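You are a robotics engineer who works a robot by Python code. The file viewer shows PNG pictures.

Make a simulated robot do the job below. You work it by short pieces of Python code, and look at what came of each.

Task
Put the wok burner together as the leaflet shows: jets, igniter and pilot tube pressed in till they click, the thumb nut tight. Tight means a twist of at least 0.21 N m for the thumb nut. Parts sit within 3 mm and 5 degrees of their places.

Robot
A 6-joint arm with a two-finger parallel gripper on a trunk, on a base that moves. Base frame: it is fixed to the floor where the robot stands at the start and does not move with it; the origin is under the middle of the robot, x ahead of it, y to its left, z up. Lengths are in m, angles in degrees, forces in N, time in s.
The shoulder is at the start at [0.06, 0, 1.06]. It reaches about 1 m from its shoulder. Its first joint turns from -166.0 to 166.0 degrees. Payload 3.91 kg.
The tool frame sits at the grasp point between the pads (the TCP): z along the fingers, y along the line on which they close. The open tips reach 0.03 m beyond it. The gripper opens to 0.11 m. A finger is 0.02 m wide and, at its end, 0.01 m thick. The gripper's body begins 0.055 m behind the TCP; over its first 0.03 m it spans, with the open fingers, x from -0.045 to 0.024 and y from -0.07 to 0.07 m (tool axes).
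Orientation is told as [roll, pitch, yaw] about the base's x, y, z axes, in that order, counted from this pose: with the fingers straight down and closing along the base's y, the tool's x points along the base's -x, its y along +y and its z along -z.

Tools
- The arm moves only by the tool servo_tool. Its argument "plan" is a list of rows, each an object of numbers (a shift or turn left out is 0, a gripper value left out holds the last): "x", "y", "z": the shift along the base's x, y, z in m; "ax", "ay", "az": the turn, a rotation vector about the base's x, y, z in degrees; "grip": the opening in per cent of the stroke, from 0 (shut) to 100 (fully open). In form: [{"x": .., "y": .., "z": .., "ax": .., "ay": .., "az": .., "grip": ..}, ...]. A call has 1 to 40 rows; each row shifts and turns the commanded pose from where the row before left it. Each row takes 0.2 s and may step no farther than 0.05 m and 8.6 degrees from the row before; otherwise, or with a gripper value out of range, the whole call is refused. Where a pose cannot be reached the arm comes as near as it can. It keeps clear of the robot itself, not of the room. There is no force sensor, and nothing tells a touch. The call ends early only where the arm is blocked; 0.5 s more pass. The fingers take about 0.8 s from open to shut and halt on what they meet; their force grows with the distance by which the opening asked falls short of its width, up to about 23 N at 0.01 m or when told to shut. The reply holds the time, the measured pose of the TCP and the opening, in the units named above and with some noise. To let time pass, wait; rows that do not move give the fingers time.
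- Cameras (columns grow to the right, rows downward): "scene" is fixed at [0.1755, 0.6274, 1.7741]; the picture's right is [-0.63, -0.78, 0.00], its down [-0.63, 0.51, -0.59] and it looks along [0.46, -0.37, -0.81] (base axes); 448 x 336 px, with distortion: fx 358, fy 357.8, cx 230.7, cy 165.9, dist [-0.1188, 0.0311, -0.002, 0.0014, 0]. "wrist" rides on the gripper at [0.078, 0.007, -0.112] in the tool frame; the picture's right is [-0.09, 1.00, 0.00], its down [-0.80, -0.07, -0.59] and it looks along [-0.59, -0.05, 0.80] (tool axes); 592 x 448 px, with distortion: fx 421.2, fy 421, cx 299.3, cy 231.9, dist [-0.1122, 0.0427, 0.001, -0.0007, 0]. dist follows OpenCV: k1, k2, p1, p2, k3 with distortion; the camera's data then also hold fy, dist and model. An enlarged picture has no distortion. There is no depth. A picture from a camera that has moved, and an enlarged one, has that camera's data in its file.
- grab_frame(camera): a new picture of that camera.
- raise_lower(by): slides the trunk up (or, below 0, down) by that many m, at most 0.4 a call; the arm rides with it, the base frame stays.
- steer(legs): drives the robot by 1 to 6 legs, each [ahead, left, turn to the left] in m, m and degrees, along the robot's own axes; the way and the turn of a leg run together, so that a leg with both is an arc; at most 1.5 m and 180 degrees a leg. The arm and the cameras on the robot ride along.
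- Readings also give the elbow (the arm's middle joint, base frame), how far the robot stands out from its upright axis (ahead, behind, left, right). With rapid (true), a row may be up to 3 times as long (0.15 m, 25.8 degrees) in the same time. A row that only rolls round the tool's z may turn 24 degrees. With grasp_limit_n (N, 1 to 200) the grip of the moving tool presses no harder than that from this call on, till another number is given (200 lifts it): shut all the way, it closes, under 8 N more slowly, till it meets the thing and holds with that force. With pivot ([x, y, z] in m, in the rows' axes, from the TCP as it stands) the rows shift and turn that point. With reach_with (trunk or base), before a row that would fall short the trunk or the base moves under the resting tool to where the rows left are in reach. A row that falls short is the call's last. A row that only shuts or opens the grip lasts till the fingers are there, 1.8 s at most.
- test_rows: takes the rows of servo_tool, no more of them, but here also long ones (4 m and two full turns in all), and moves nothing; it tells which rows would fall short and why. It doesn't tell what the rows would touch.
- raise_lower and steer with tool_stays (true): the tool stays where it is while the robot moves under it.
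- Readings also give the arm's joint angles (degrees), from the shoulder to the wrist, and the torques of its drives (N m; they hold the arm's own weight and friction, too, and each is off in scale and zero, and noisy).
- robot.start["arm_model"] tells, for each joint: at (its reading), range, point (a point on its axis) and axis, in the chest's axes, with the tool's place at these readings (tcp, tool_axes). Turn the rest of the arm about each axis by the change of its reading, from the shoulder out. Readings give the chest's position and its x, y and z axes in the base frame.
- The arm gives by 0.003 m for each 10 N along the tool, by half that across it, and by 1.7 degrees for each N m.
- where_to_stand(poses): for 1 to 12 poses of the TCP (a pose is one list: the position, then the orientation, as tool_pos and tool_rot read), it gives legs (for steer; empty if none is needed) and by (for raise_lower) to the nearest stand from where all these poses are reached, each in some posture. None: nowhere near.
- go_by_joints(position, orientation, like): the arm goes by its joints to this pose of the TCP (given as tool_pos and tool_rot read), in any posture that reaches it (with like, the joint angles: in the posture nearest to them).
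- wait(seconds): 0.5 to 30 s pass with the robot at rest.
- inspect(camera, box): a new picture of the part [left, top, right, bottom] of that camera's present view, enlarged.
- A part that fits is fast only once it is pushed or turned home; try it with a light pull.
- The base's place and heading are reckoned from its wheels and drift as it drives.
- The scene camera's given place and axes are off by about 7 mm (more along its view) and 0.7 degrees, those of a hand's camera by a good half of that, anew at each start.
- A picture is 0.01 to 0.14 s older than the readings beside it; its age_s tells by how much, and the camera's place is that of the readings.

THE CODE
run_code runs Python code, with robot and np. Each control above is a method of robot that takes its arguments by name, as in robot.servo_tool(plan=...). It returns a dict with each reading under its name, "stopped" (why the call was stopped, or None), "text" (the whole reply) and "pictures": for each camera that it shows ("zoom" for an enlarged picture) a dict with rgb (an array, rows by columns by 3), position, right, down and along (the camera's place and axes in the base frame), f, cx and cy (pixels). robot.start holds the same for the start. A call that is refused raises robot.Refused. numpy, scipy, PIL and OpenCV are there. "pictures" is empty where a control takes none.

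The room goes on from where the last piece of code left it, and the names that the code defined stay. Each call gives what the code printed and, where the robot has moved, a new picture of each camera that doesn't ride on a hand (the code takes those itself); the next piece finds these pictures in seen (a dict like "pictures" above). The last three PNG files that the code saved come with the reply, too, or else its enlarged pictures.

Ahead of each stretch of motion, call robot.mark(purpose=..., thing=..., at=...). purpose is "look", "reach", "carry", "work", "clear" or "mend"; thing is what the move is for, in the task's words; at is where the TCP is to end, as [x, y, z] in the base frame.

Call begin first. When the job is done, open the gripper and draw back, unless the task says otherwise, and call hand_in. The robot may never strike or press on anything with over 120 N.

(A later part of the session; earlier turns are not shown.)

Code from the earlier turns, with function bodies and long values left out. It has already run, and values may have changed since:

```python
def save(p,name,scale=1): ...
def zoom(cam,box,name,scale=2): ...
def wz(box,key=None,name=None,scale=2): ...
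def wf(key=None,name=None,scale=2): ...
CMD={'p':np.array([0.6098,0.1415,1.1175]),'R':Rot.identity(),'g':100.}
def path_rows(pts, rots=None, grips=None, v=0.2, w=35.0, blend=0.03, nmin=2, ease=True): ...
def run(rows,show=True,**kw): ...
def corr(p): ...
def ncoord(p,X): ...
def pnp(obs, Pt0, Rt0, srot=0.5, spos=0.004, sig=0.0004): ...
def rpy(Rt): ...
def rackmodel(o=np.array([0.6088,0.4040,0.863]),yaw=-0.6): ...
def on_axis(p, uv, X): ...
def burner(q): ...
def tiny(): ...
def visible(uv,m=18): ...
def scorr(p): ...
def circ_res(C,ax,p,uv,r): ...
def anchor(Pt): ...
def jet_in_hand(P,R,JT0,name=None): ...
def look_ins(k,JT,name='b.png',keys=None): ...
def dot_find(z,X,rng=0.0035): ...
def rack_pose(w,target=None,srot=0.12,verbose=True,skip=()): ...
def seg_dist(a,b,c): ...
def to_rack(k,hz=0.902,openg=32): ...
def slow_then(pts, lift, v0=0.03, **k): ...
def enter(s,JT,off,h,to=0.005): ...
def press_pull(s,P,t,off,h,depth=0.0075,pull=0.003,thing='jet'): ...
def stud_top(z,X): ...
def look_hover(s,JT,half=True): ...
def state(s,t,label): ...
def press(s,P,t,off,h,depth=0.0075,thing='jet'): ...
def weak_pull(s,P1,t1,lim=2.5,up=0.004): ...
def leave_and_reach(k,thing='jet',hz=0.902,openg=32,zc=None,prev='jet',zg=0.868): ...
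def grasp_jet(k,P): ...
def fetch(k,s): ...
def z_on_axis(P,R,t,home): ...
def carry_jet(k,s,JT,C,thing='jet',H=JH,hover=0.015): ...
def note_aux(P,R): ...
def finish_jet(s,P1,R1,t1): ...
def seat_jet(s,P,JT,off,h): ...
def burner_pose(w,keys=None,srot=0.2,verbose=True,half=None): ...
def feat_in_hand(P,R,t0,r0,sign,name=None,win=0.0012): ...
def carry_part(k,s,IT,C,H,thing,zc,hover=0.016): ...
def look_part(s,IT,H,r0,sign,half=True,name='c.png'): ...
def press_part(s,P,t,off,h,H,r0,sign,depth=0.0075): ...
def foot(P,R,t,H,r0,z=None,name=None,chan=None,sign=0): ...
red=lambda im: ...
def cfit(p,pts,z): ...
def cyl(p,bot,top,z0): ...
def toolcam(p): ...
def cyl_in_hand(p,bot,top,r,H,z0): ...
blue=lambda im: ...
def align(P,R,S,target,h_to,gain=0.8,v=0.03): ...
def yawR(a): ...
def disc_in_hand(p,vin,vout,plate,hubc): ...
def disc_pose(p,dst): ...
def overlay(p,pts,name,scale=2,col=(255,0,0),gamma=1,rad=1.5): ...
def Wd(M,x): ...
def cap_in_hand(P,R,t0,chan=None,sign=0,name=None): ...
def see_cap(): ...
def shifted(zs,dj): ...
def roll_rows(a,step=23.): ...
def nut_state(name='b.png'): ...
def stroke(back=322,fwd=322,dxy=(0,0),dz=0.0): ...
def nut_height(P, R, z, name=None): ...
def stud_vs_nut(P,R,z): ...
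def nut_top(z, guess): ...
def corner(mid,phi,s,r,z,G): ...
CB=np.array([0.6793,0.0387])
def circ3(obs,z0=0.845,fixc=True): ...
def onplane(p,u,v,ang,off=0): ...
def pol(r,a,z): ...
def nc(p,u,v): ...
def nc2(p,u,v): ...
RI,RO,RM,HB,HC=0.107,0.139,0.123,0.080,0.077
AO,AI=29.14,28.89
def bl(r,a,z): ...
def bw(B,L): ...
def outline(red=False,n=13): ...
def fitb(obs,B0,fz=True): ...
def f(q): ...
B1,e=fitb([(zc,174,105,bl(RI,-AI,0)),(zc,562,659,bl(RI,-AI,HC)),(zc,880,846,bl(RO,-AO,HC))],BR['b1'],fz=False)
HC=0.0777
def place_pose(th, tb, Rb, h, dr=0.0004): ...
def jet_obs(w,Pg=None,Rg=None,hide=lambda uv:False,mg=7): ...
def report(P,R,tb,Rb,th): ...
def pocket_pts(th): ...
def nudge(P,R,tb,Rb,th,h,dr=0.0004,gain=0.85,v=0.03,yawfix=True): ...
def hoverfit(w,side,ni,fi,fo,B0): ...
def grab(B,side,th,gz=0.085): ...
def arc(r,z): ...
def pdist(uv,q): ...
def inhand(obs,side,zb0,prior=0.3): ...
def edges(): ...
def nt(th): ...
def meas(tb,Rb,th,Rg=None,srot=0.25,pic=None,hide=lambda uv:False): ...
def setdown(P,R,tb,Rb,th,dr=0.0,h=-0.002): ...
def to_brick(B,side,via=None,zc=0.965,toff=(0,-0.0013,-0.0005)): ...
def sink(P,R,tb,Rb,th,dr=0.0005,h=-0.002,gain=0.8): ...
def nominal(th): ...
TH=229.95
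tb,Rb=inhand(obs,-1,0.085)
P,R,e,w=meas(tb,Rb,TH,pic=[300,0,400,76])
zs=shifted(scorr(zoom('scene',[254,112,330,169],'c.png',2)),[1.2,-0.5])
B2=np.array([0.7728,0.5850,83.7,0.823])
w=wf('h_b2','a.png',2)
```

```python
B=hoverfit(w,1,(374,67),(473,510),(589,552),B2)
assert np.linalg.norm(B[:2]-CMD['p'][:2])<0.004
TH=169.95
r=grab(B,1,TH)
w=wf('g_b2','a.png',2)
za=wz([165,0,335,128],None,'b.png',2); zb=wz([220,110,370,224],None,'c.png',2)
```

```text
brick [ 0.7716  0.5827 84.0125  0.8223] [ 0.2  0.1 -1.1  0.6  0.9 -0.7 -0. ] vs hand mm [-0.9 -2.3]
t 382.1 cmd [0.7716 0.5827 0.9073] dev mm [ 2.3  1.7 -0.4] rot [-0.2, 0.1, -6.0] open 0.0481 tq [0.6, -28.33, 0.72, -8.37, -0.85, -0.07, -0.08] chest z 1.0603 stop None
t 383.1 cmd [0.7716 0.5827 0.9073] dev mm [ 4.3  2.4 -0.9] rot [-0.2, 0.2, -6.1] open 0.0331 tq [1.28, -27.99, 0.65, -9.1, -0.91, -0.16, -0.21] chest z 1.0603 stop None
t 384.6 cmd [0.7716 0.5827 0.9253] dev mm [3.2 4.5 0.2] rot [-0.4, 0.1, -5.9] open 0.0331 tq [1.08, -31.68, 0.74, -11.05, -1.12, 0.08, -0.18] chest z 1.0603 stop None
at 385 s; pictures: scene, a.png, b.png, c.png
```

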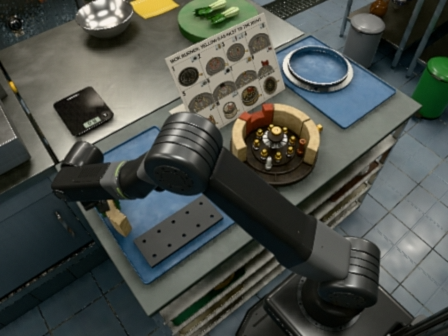

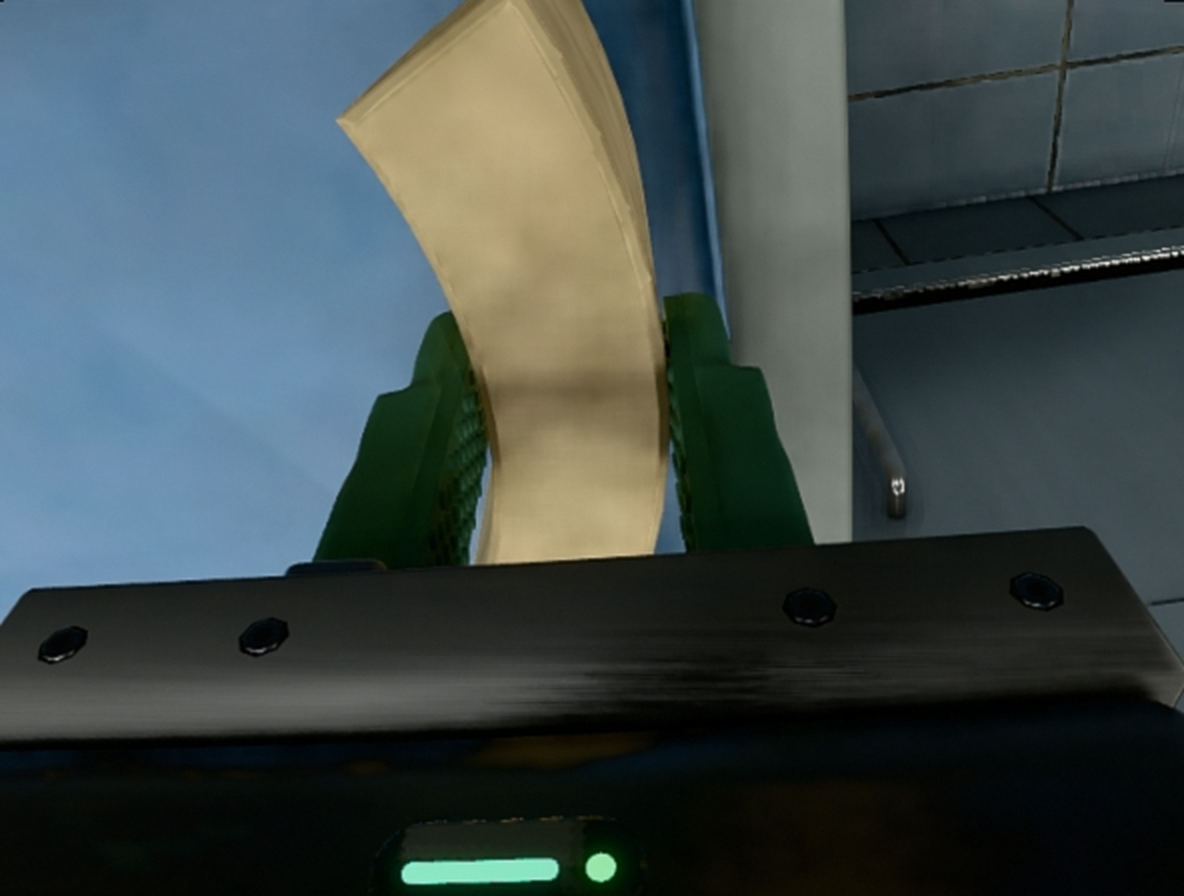

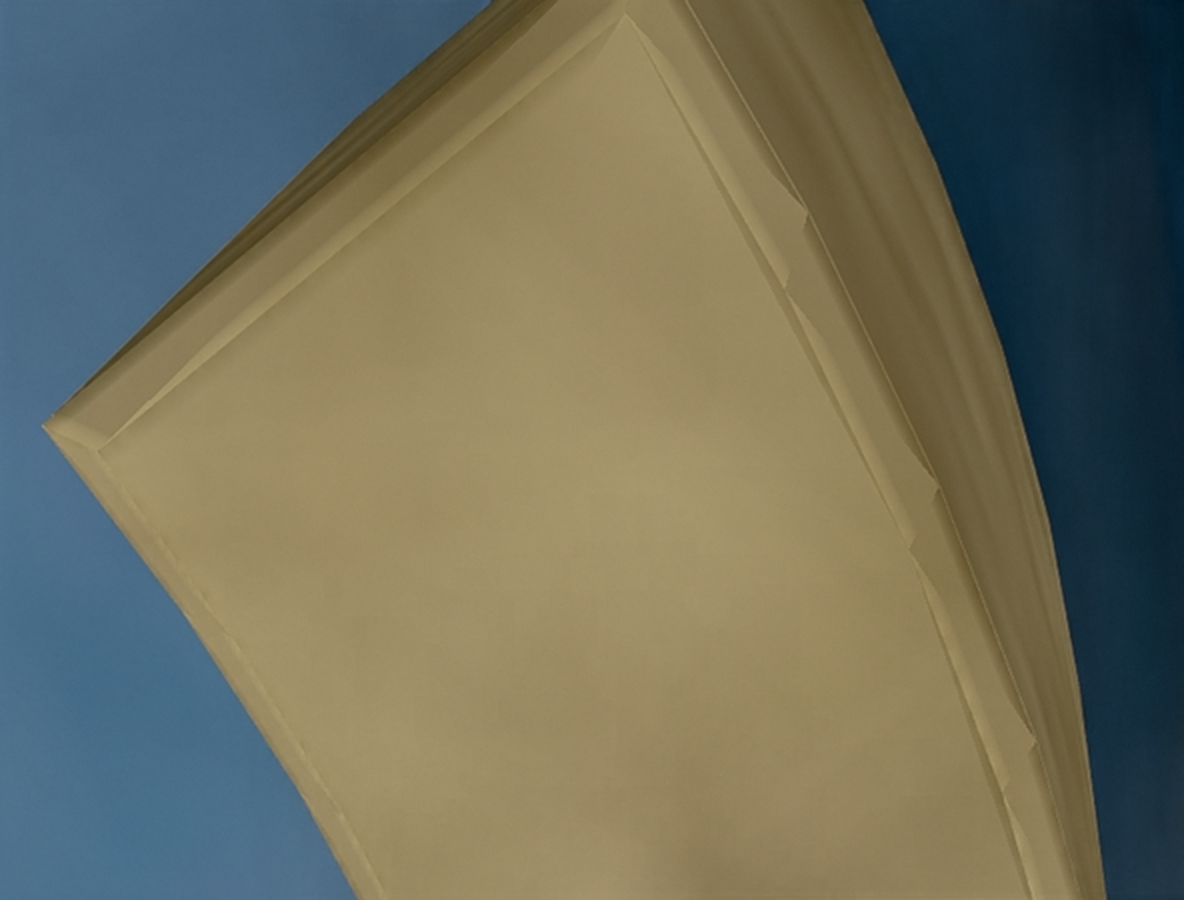

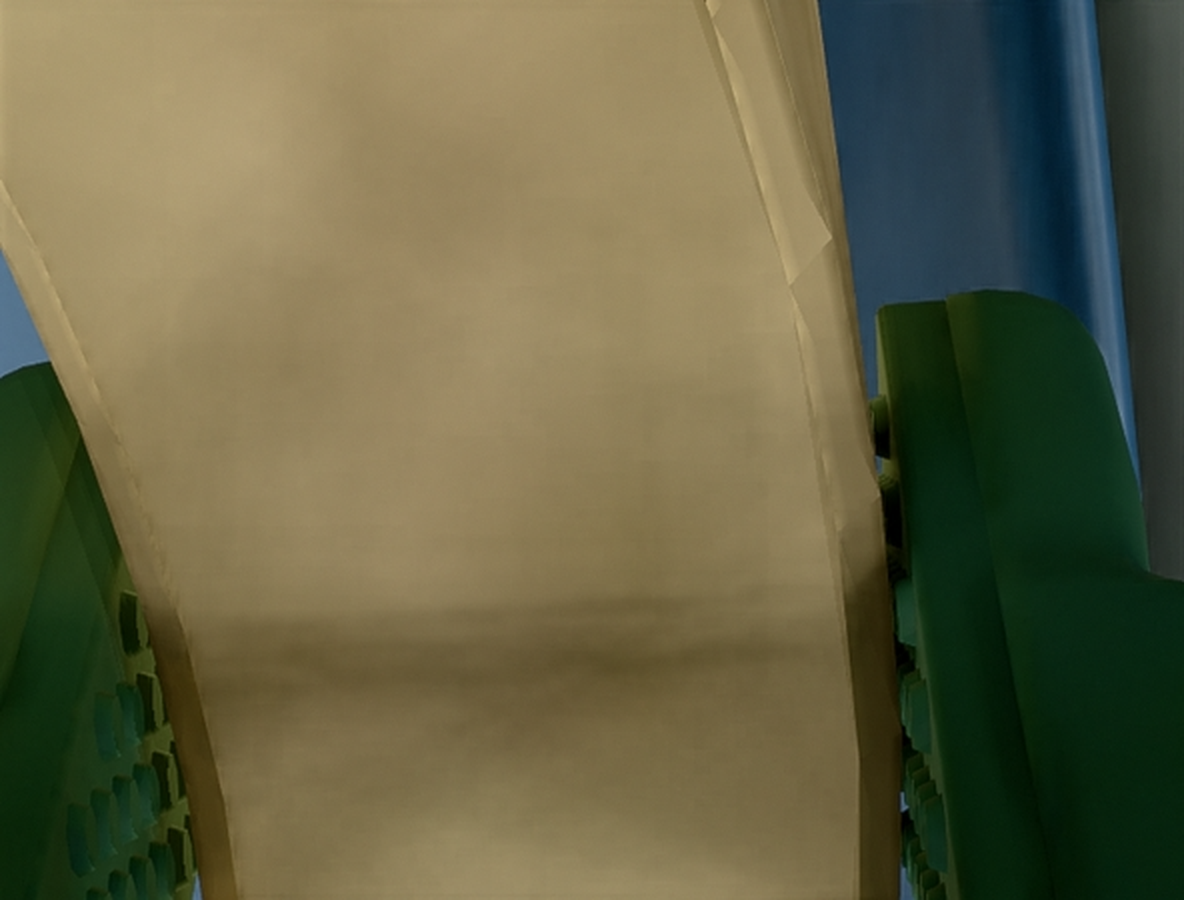

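```python
TA,TB=toolcam(za),toolcam(zb)
obs=[(TA,41,427,bl(RI,AI,HC)),(TA,807,215,bl(RO,AO*5/6,HC)),(TA,938,489,bl(RO,AO*4/6,HC)),(TA,1035,741,bl(RO,AO*3/6,HC)),(TB,833,238,bl(RO,AO*2/6,HC)),
 (TA,937,165,arc(RO,0)),(TA,1051,530,arc(RO,0)),(TA,357,899,arc(RI,HC)),(TB,203,899,arc(RI,HC)),(TB,899,899,arc(RO,HC)),
 (TA,190,282,[bl(RI,AI,0),bl(RI,AI,HC)]),(TA,492,0,[bl(RI,AI,0),bl(RO,AO,0)])]
tb,Rb=inhand(obs,1,0.085)
assert np.abs(tb[:2]).max()<0.003
Pp,Rp=place_pose(TH,tb,Rb,0.021,dr=0.0028); n,tt=nt(TH); Pp=Pp-0.0005*tt; yaw=rpy(Rp)[2]; print(Pp,rpy(Rp))
rows=path_rows([[0.745,0.54,0.965],[0.565,0.23,0.968],Pp+0.02*n-0.022*tt+[0,0,0.012],Pp],rots=[yawR(-2),yawR(66),yawR(yaw),None],v=0.2,w=38,blend=[0.03,0.08,0.02])
print(len(rows),robot.test_rows(plan=rows)['text']); r=run(rows)
P,R,e,w=meas(tb,Rb,TH,pic=[165,0,335,128]); save(w,'a.png',2)
```

```text
in hand mm [ 0.46  0.42 84.59] rot [ 0.11  0.26 -0.09] res [ 0.1  1.1  0.3  0.1  0.2 -0.6  0.2 -0.  -0.5 -0.8  0.4 -0.2 -0.4 -0.8  0.2  0.1  0.1]
[0.5561 0.0611 0.9406] [ 0.1111 -0.2611 79.8624]
17 every row is in reach
t 389.1 cmd [0.5561 0.0611 0.9406] dev mm [ 3.4  3.9 -0.6] rot [-0.2, 0.1, 79.8] open 0.0331 tq [0.68, -18.97, 0.72, -7.62, -0.94, -0.01, -0.13] chest z 1.0598 stop None
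[('a', [-1.3, 1.1]), ('b', [-1.4, 0.9]), ('c', [-1.4, 0.6]), ('d', [-1.1, 0.4]), ('h', [-1.1, 1.1])]
[ 1.91 -0.34 -1.05] [-0.03 -0.09 79.76] res 0.05
radial,tangent,height mm [ 0.65 -0.24 19.95] rot(r,t,z) [ 0.17  0.14 -0.1 ]
  end -1 r 107.6 rib gap 0.69 h 19.9;  end -1 r 139.6 rib gap 0.65 h 19.7;  end 1 r 107.6 rib gap 1.11 h 20.2;  end 1 r 139.6 rib gap 1.18 h 20.2;
at 389 s; pictures: scene, b.png, a.png
```

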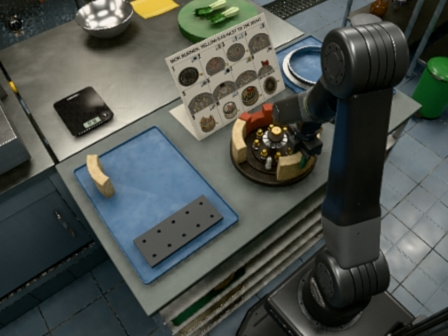

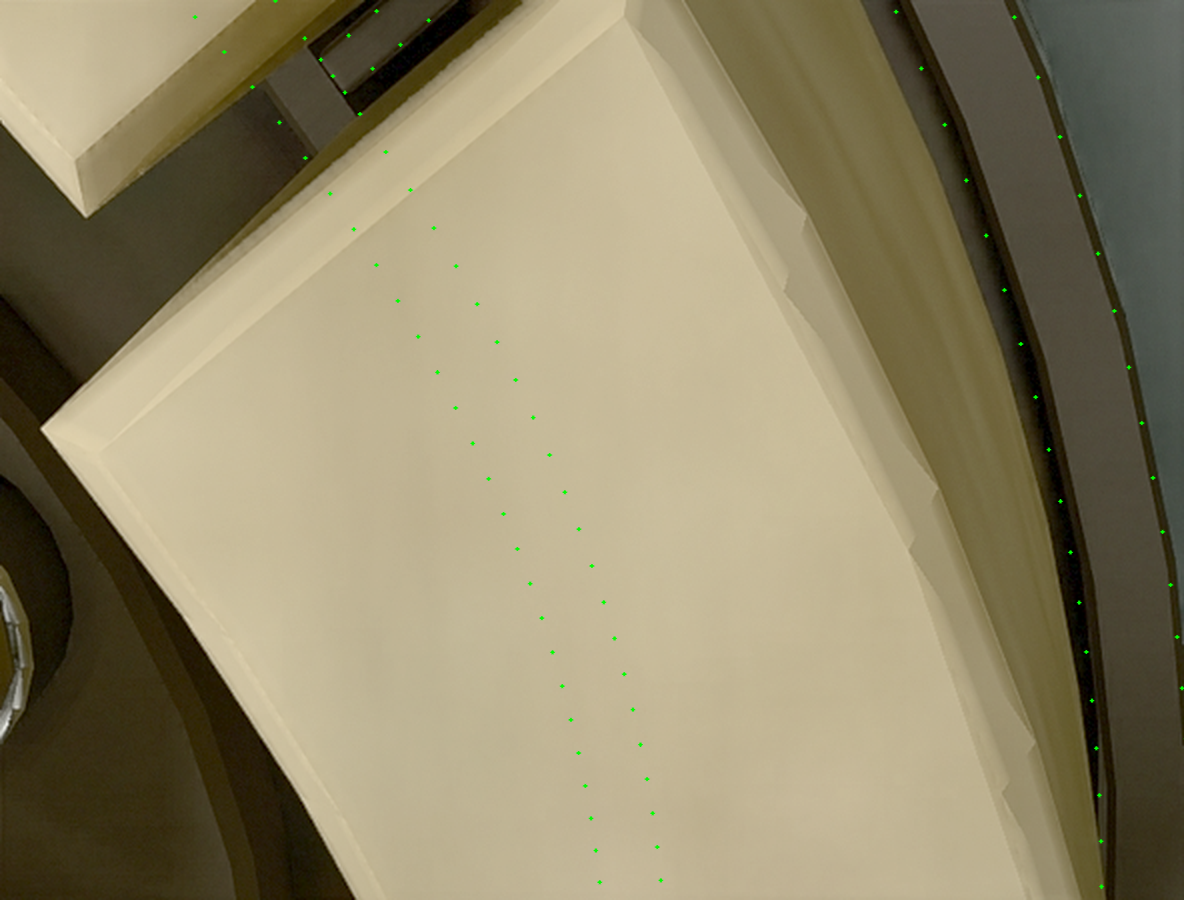

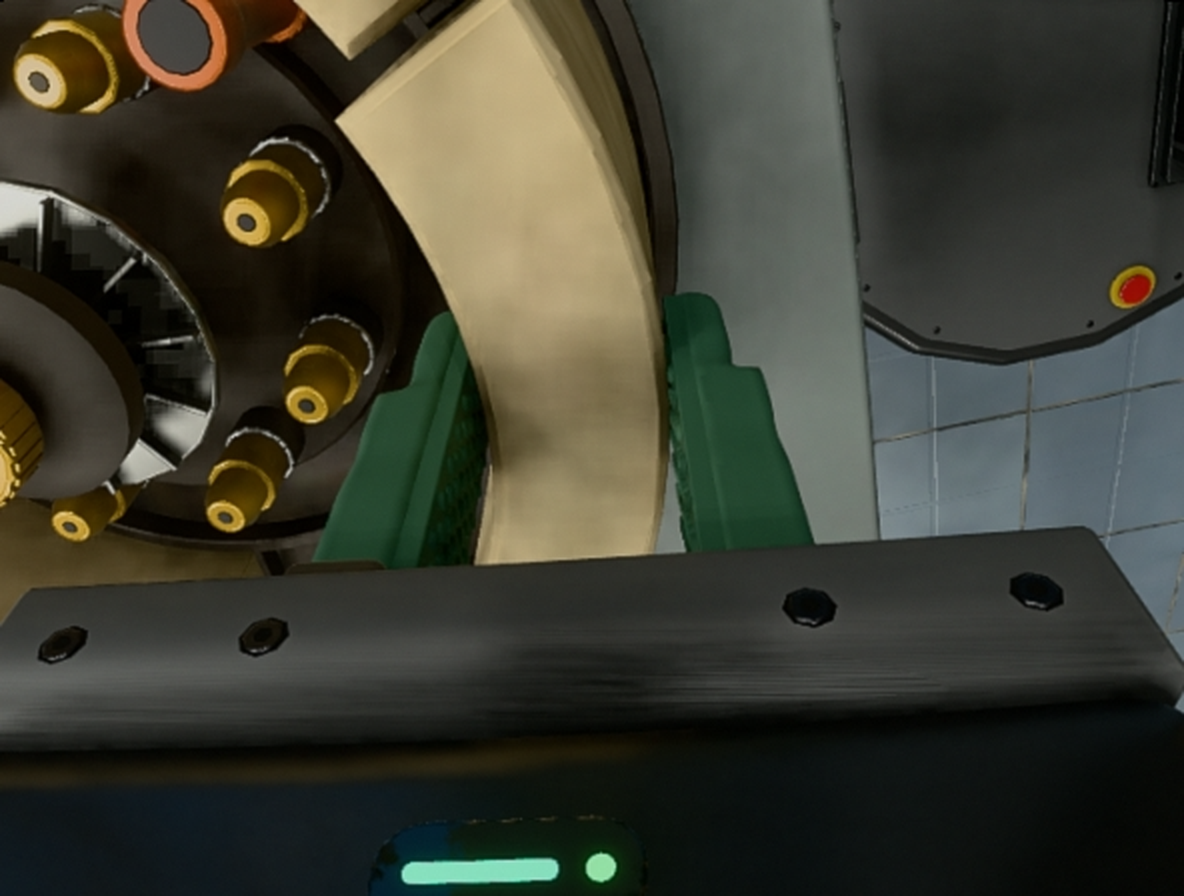

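```python
def gaps(P,R,tb,Rb,th):
    O=P+R@tb; Rw=R@Rb; g=[]
    for s in (-1,1):
        for rr,aa in ((RI,AI),(RO,AO)):
            X=O+Rw@bl(rr,s*aa,0); v=X[:2]-CB; a=np.radians(th+s*30); g.append(-s*(v@[-np.sin(a),np.cos(a)])-0.0015)
    return min(g)
r=nudge(P,R,tb,Rb,TH,0.0115,dr=0.0006,gain=0.7,v=0.025,yawfix=False)
P,R,e,w=meas(tb,Rb,TH)
if gaps(P,R,tb,Rb,TH)>0.0001 and abs(e[0]-0.0004)<0.001 and e[2]<0.0125:
    r=sink(P,R,tb,Rb,TH,dr=0.0005,gain=0.6)
    P,R,e,w=meas(tb,Rb,TH,pic=[165,0,335,128])
    zs=shifted(scorr(zoom('scene',[246,130,322,187],'c.png',2)),[1.2,-0.5])
    overlay(zs,np.r_[nominal(TH),nominal(229.95)],'c.png',2,col=(0,255,0),gamma=0.6,rad=1)
```

```text
t 390.2 cmd [0.558  0.0606 0.9311] dev mm [-0.  4.  1.] rot [-0.2, 0.1, 79.8] open 0.0331 tq [0.95, -19.59, 0.7, -6.74, -0.89, -0.11, -0.15] chest z 1.0598 stop None
[('a', [0.3, -0.1]), ('b', [0.5, -0.0]), ('c', [0.7, 0.0]), ('d', [0.7, 0.1]), ('h', [0.2, -0.0])]
[-0.71 -0.05  0.15] [-0.04 -0.12 79.76] res 0.09
radial,tangent,height mm [ 1.3   0.05 11.65] rot(r,t,z) [ 0.14  0.15 -0.1 ]
  end -1 r 108.0 rib gap 1.27 h 11.6;  end -1 r 140.0 rib gap 1.22 h 11.5;  end 1 r 108.3 rib gap 1.18 h 11.9;  end 1 r 140.3 rib gap 1.25 h 11.8;
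t 391.5 cmd [0.5578 0.0605 0.9176] dev mm [1.2 3.6 1.9] rot [-0.1, 0.1, 79.8] open 0.0331 tq [0.47, -18.87, 0.7, -5.73, -0.86, -0.21, -0.2] chest z 1.0598 stop None
[('b', [-1.1, -0.1]), ('c', [-0.9, 0.2])]
[ 0.34 -0.43  1.11] [-0.02 -0.08 79.73] res 0.06
radial,tangent,height mm [ 0.44  0.45 -0.89] rot(r,t,z) [ 0.18  0.13 -0.13]
  end -1 r 107.0 rib gap 1.18 h -1.0;  end -1 r 139.0 rib gap 1.12 h -1.1;  end 1 r 107.7 rib gap 0.40 h -0.7;  end 1 r 139.7 rib gap 0.49 h -0.7;
at 391 s; pictures: scene, t.png, b.png, c.png
```

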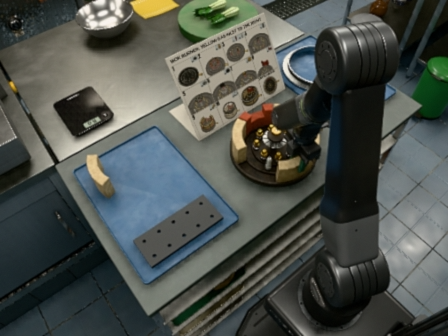

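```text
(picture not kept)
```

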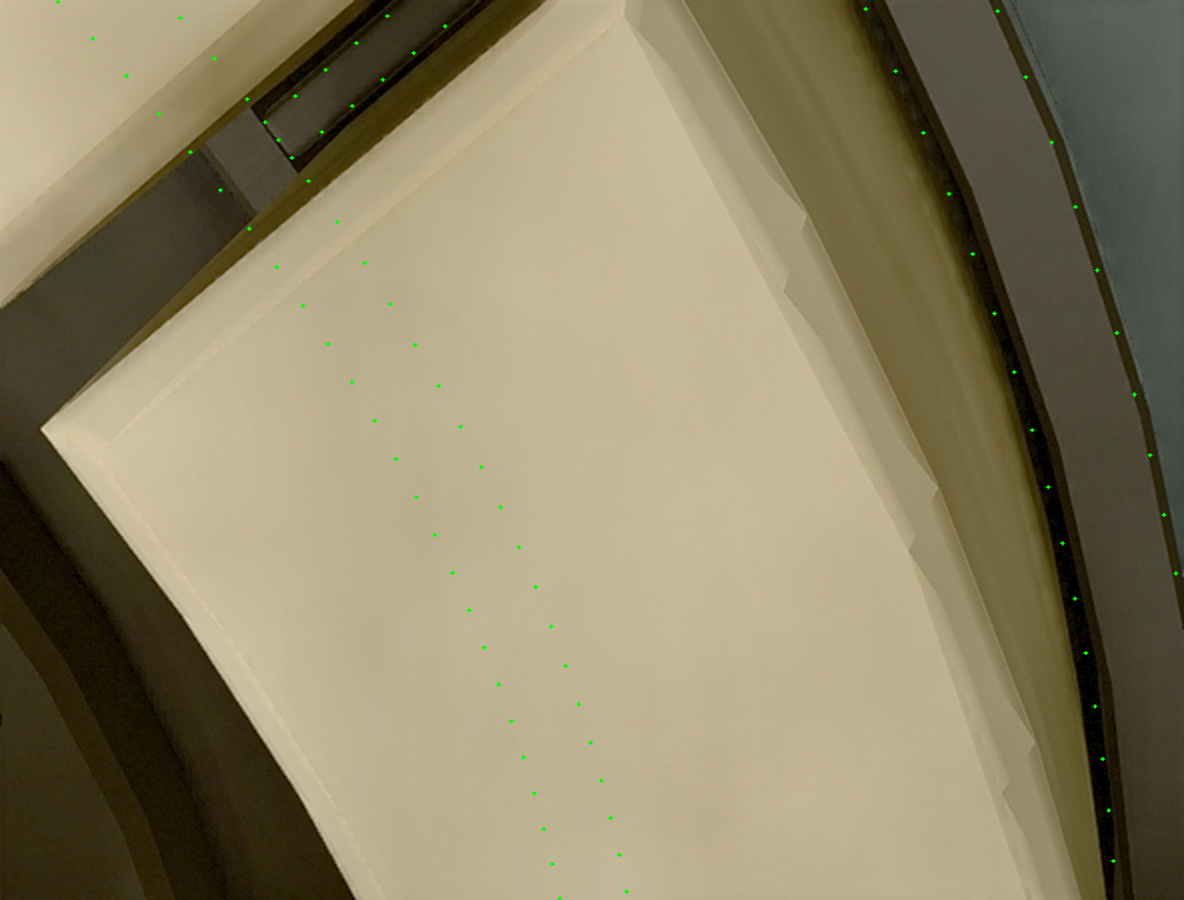

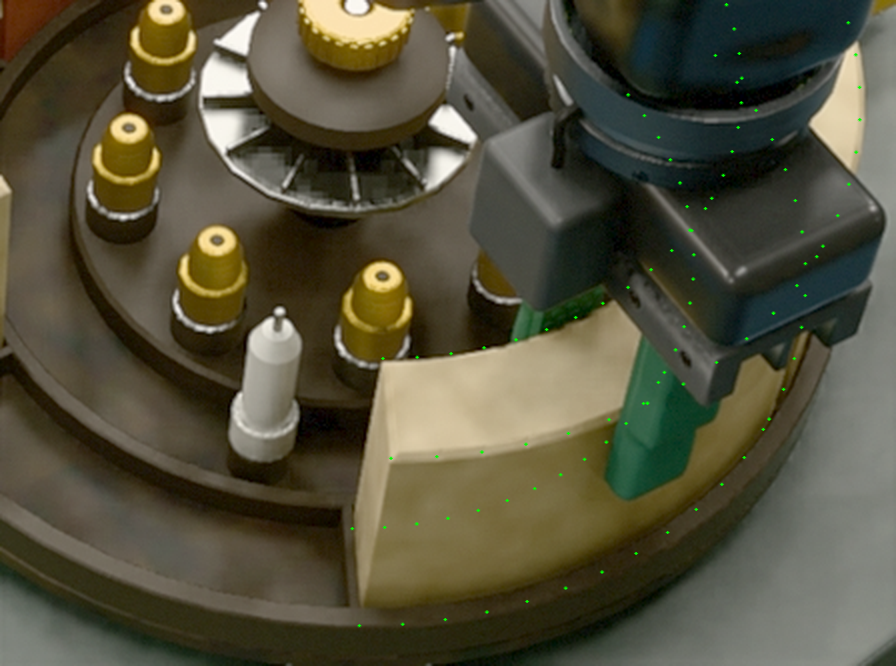

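```python
anchor(P)
robot.mark(purpose='clear',thing='beige brick',at=[*CMD['p'][:2],0.97])
r=run([{'grip':44}])
print(B1)
r=to_brick(B1,1,zc=0.968,toff=(-0.0003,-0.001,0.0))
w=wf('h_b1','a.png',2)
zs=shifted(scorr(zoom('scene',[222,96,330,177],'c.png',2)),[1.0,-0.4])
```

```text
t 392.1 cmd [0.5581 0.0601 0.9187] dev mm [-0.6  4.   0.1] rot [0.0, 0.1, 79.8] open 0.0481 tq [1.09, -17.53, 0.67, -5.27, -0.63, 0.02, -0.18] chest z 1.0598 stop None
[ 0.9329  0.5593 83.5517  0.8226]
18
t 396.3 cmd [0.9326 0.5583 0.945 ] dev mm [1.6 6.1 0.2] rot [0.0, 0.3, -6.6] open 0.0481 tq [0.82, -33.17, 0.72, -11.1, -0.89, 0.04, -0.18] chest z 1.0608 stop None
at 396 s; pictures: scene, a.png, c.png
```

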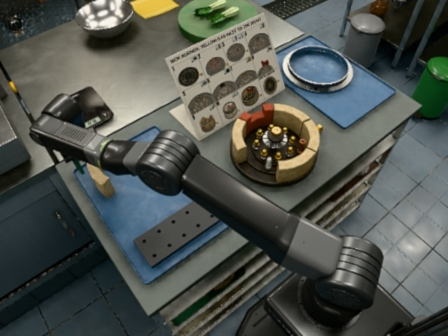

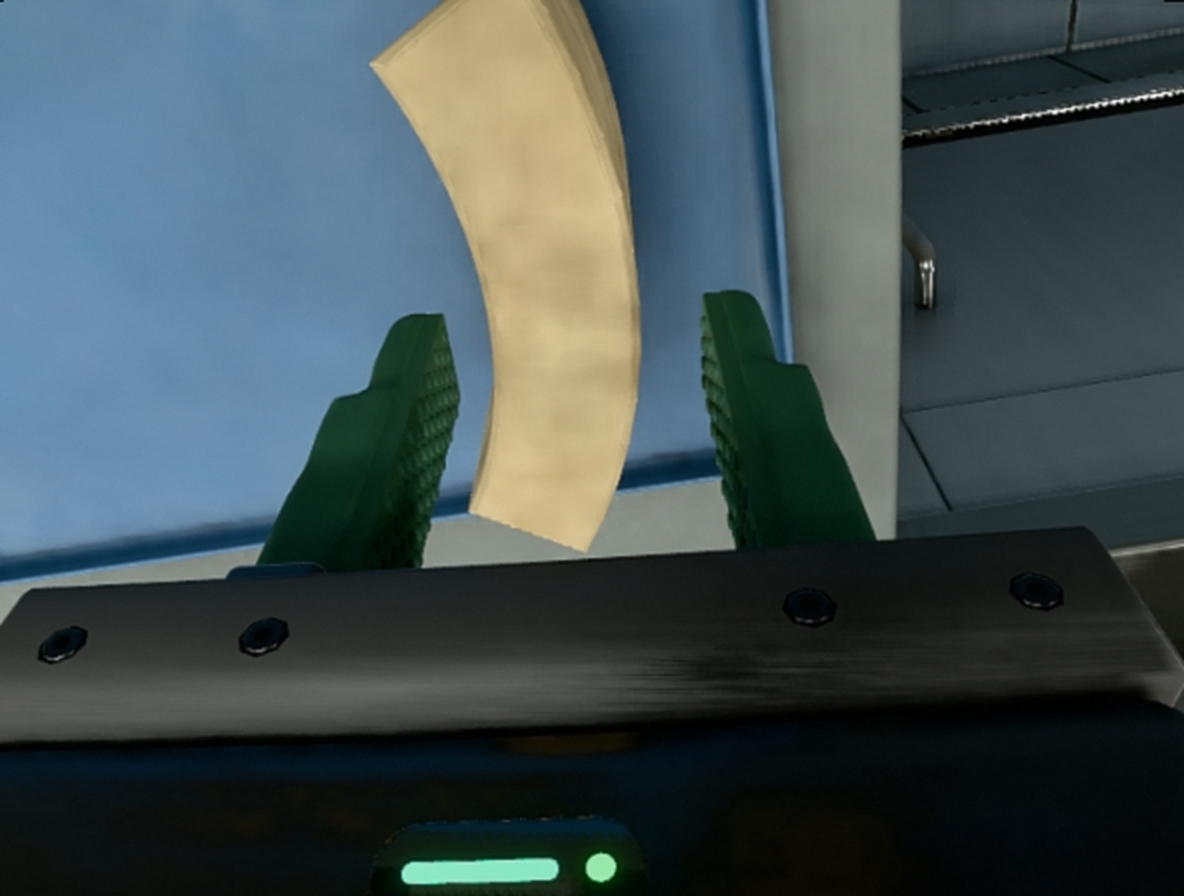

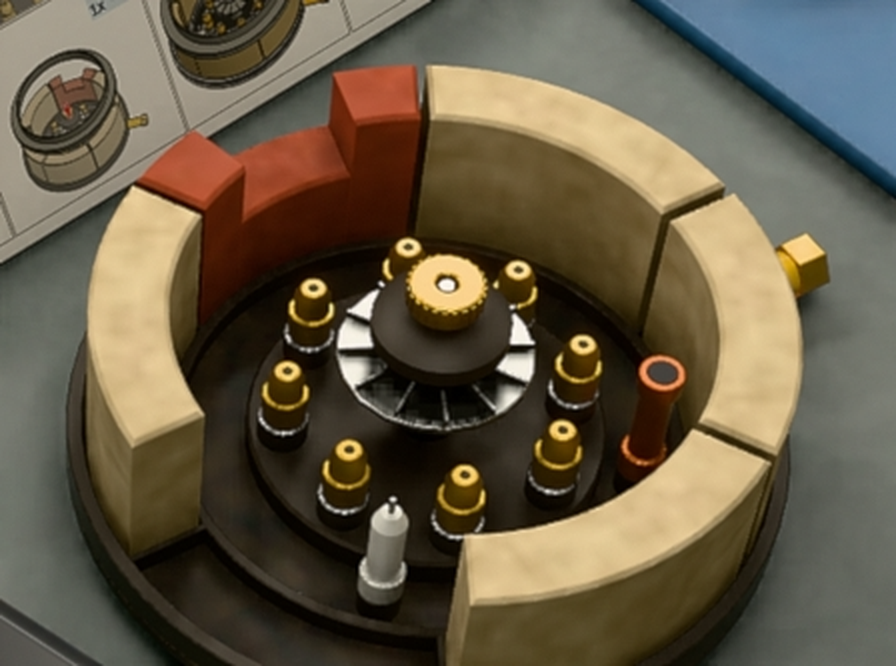

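```python
RS=[scorr(robot.inspect(camera='scene',box=b)['pictures']['zoom']) for b in ([278,40,358,100],[276,42,332,84],[304,42,360,84],[290,58,346,100])]
B=hoverfit(w,1,(369,64),(468,512),(586,553),B1)
assert np.linalg.norm(B[:2]-CMD['p'][:2])<0.0045
TH=109.95
r=grab(B,1,TH)
w=wf('g_b1','a.png',2)
za=wz([165,0,335,128],None,'b.png',2); zb=wz([220,110,370,224],None,'c.png',2)
```

```text
brick [ 0.9308  0.5555 83.6849  0.8237] [-0.   0.1 -0.3 -0.3  0.3  0.2  0. ] vs hand mm [-1.7 -2.8]
t 398.3 cmd [0.9308 0.5555 0.9087] dev mm [-0.6  4.   0.6] rot [0.1, 0.2, -6.6] open 0.0481 tq [0.73, -33.63, 0.68, -10.69, -0.92, -0.05, -0.13] chest z 1.0608 stop None
t 399.3 cmd [0.9308 0.5555 0.9087] dev mm [-0.6  4.   0.4] rot [-0.1, 0.3, -6.5] open 0.0331 tq [1.66, -33.56, 0.7, -10.69, -1.06, -0.21, -0.13] chest z 1.0608 stop None
t 400.5 cmd [0.9308 0.5555 0.9267] dev mm [ 0.2  3.9 -0.8] rot [-0.1, 0.4, -6.6] open 0.0331 tq [1.06, -38.42, 0.69, -13.55, -1.21, -0.07, -0.19] chest z 1.0597 stop None
at 401 s; pictures: scene, a.png, b.png, c.png
```

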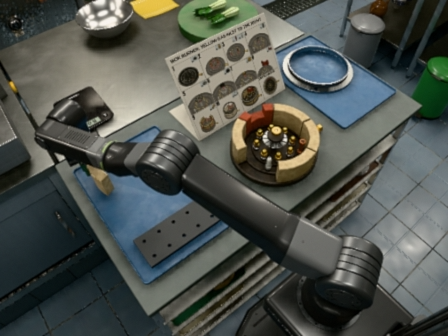

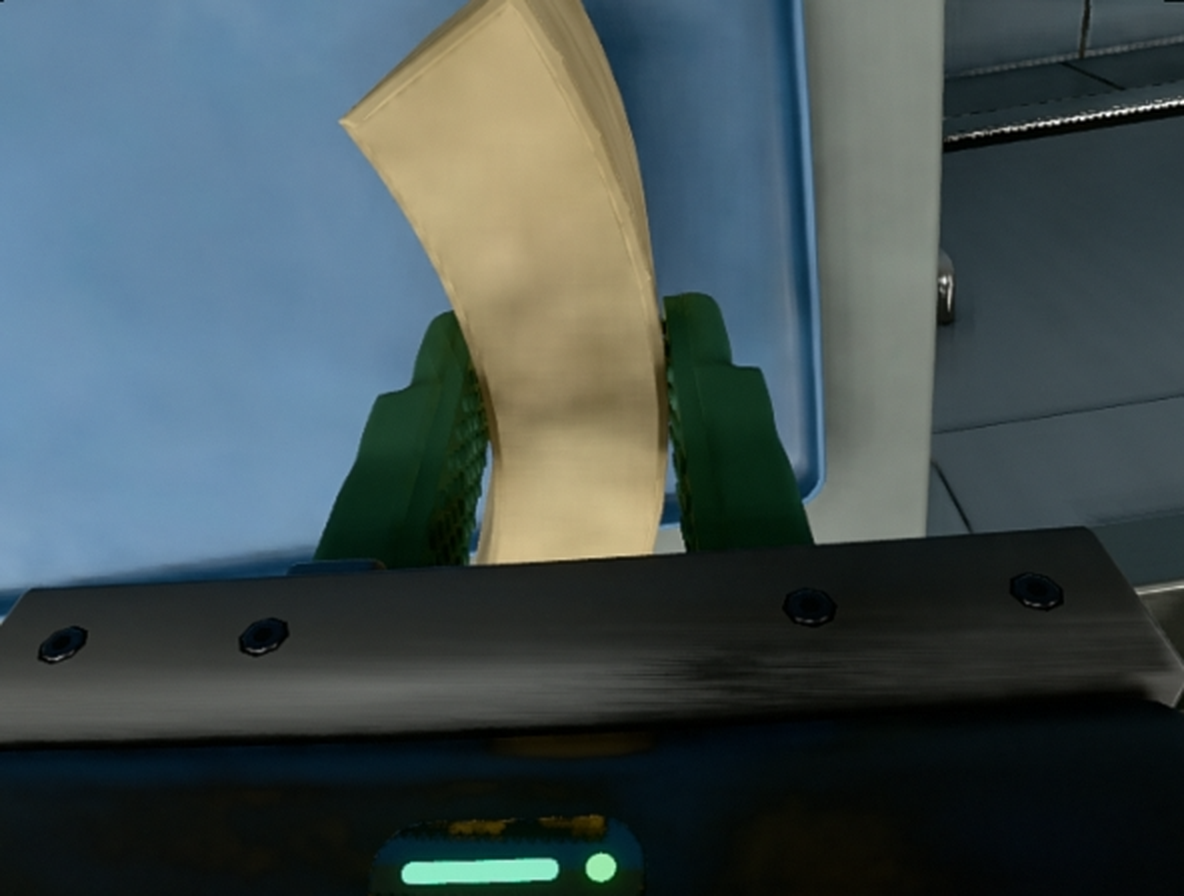

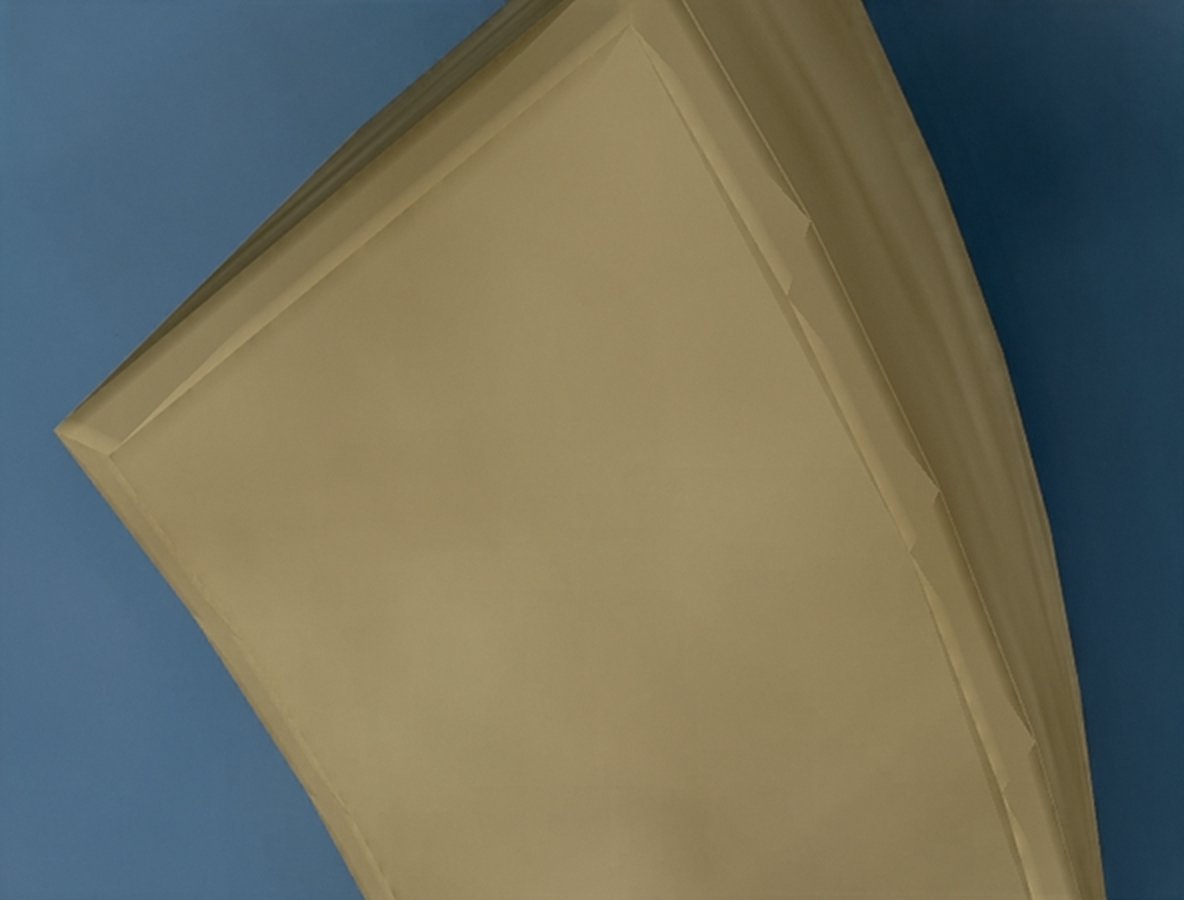

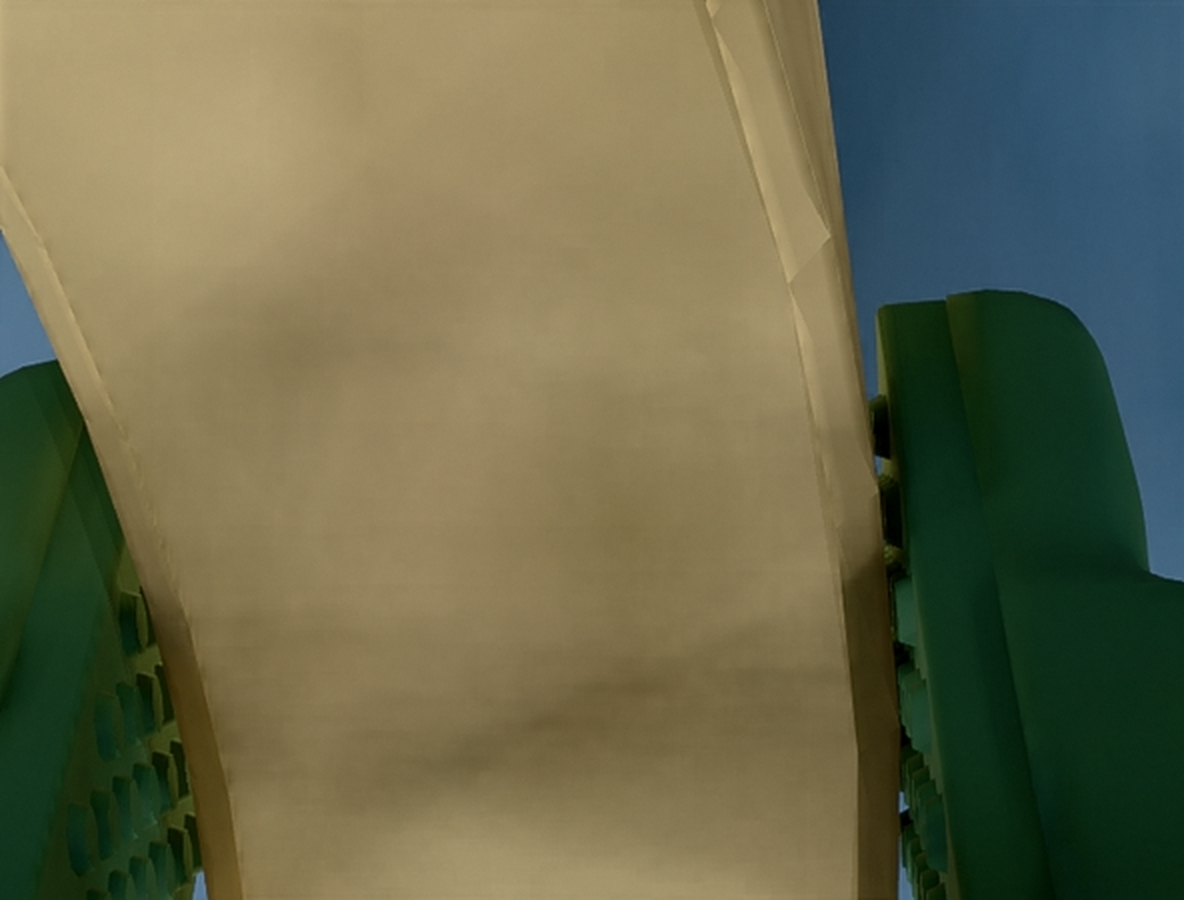

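```python
TA,TB=toolcam(za),toolcam(zb)
obs=[(TA,53,431,bl(RI,AI,HC)),(TA,810,221,bl(RO,AO*5/6,HC)),(TA,938,492,bl(RO,AO*4/6,HC)),(TA,1034,741,bl(RO,AO*3/6,HC)),(TB,830,236,bl(RO,AO*2/6,HC)),
 (TA,939,172,arc(RO,0)),(TA,1051,535,arc(RO,0)),(TA,365,899,arc(RI,HC)),(TB,208,899,arc(RI,HC)),(TB,896,899,arc(RO,HC)),
 (TA,200,286,[bl(RI,AI,0),bl(RI,AI,HC)]),(TA,505,0,[bl(RI,AI,0),bl(RO,AO,0)])]
tb,Rb=inhand(obs,1,0.085)
assert np.abs(tb[:2]).max()<0.003
Pp,Rp=place_pose(TH,tb,Rb,0.022,dr=0.0045); n,tt=nt(TH); yaw=rpy(Rp)[2]; print(Pp,rpy(Rp))
rows=path_rows([[0.895,0.525,0.962],Pp+0.09*n+[0,0,0.02],Pp+0.02*n+[0,0,0.004],Pp],rots=[yawR(-4),yawR(yaw),None,None],v=0.17,w=35,blend=[0.03,0.05,0.01])
print(len(rows),robot.test_rows(plan=rows)['text']); r=run(rows)
P,R,e,w=meas(tb,Rb,TH,pic=[165,0,335,128]); save(w,'a.png',2)
```

```text
in hand mm [-0.12  0.41 86.04] rot [ 0.07  0.21 -0.05] res [ 0.1  0.7  0.1  0.4  0.4 -0.5  0.2  0.  -0.2 -1.   0.3 -0.1 -0.4 -0.8  0.1  0.3  0.2]
[0.6356 0.1579 0.943 ] [ 0.0741 -0.2137 19.9048]
19 every row is in reach
t 405.3 cmd [0.6356 0.1579 0.943 ] dev mm [ 0.3  4.3 -1. ] rot [0.1, 0.0, 19.6] open 0.0331 tq [0.64, -20.74, 0.7, -7.57, -1.01, -0.07, -0.1] chest z 1.0608 stop None
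[('a', [2.3, 0.3]), ('b', [2.4, -0.3]), ('g', [3.3, 0.4]), ('h', [2.7, 0.5])]
[-1.24 -0.48 -0.89] [ 0.18 -0.1  19.48] res 0.14
radial,tangent,height mm [ 4.63  1.49 21.11] rot(r,t,z) [ 0.11 -0.11 -0.43]
  end -1 r 109.9 rib gap 4.17 h 21.0;  end -1 r 141.9 rib gap 3.95 h 21.0;  end 1 r 112.2 rib gap 1.60 h 21.2;  end 1 r 144.2 rib gap 1.85 h 21.2;
at 405 s; pictures: scene, b.png, a.png
```

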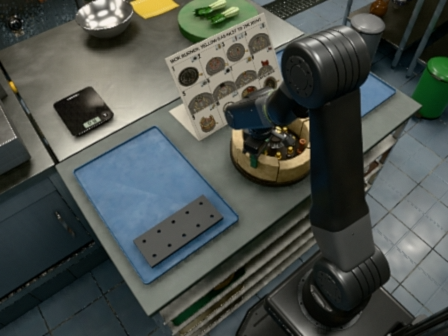

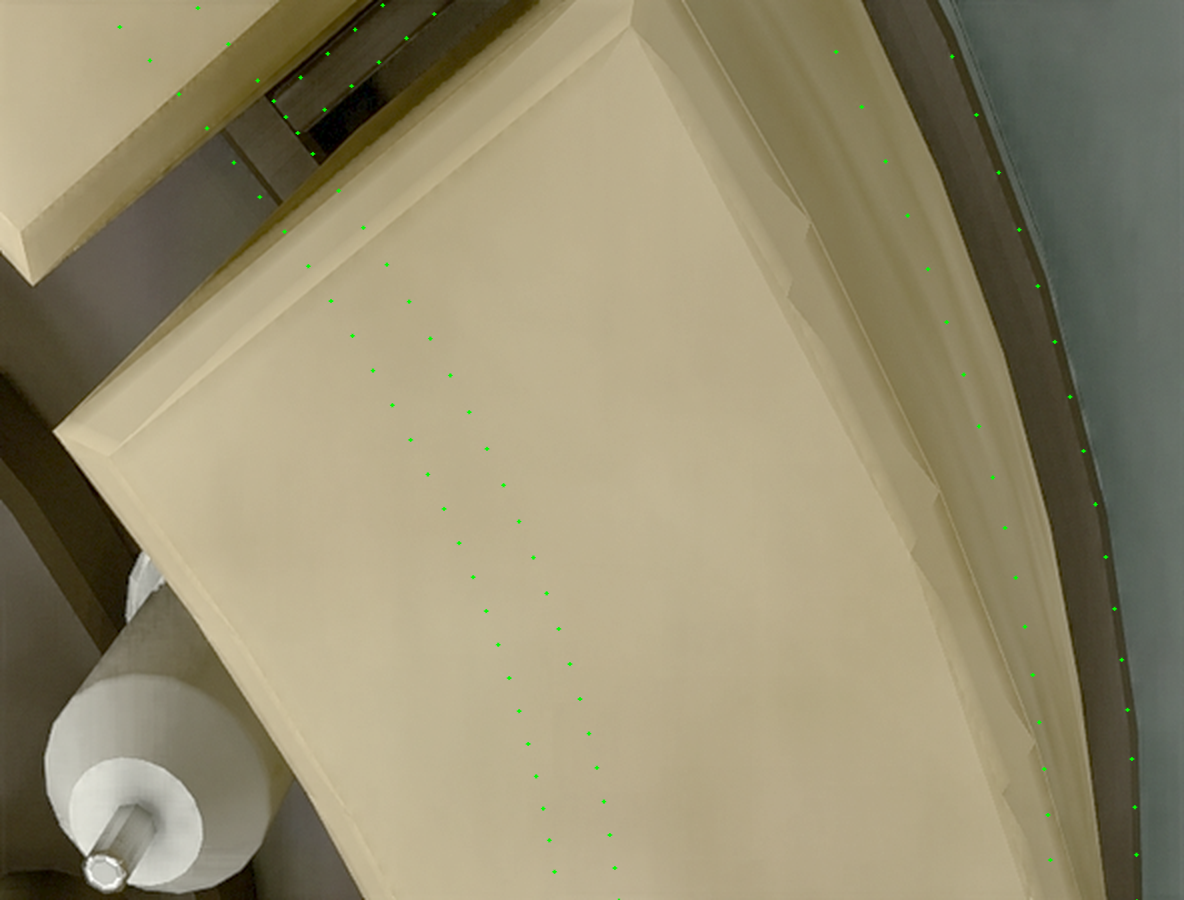

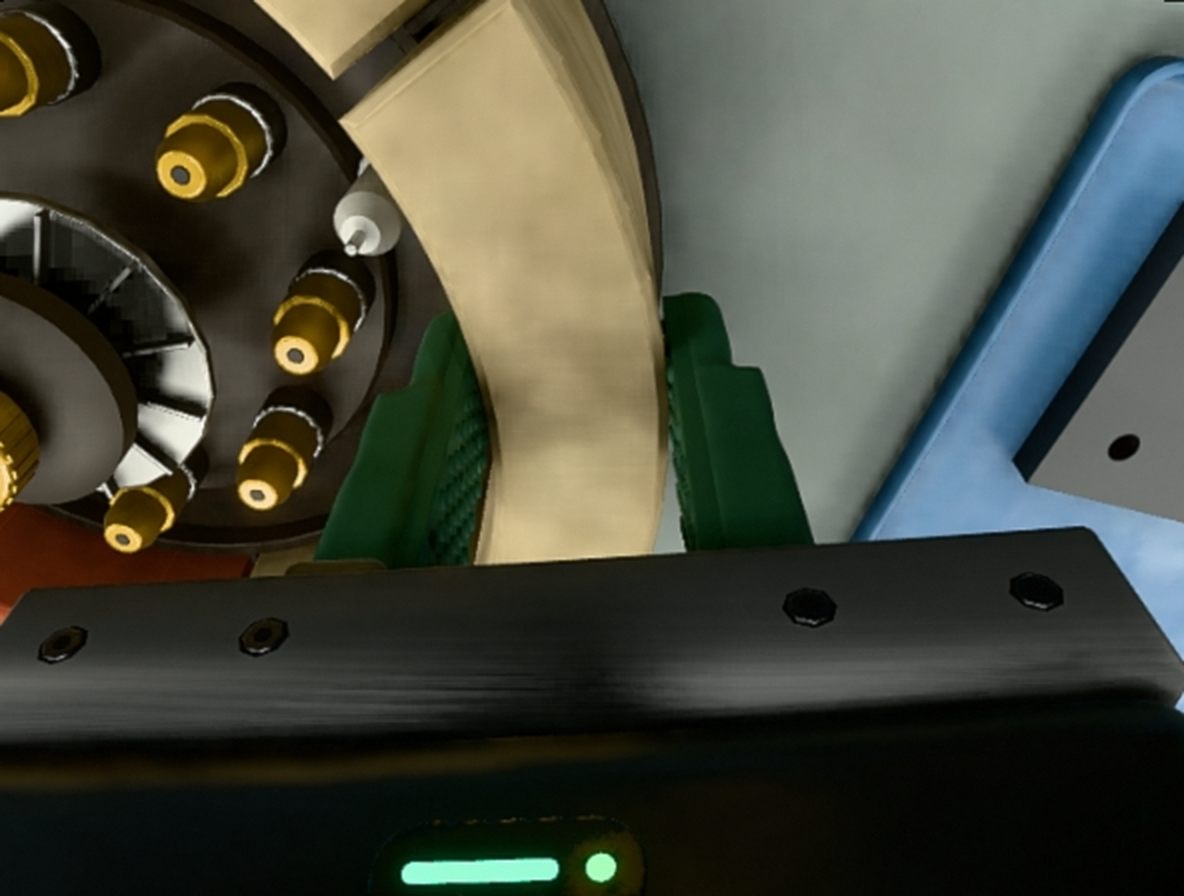

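```python
r=nudge(P,R,tb,Rb,TH,0.015,dr=0.0006,gain=0.85)
P,R,e,w=meas(tb,Rb,TH,pic=[165,0,335,128])
```

```text
t 406.4 cmd [0.6367 0.1546 0.936 ] dev mm [1.6 5.  0.3] rot [0.2, 0.0, 20.2] open 0.0331 tq [1.01, -20.89, 0.7, -8.09, -0.97, -0.05, -0.19] chest z 1.0608 stop None
[('a', [0.2, -0.9]), ('b', [0.4, -1.2]), ('g', [0.8, -0.7]), ('h', [0.3, -0.7])]
[0.1  0.84 0.29] [ 0.27 -0.08 20.03] res 0.13
radial,tangent,height mm [ 2.1  -0.11 15.29] rot(r,t,z) [ 0.13 -0.2   0.13]
  end -1 r 109.0 rib gap 1.52 h 15.1;  end -1 r 141.0 rib gap 1.61 h 15.1;  end 1 r 108.7 rib gap 1.72 h 15.3;  end 1 r 140.6 rib gap 1.66 h 15.4;
at 406 s; pictures: scene, b.png
```

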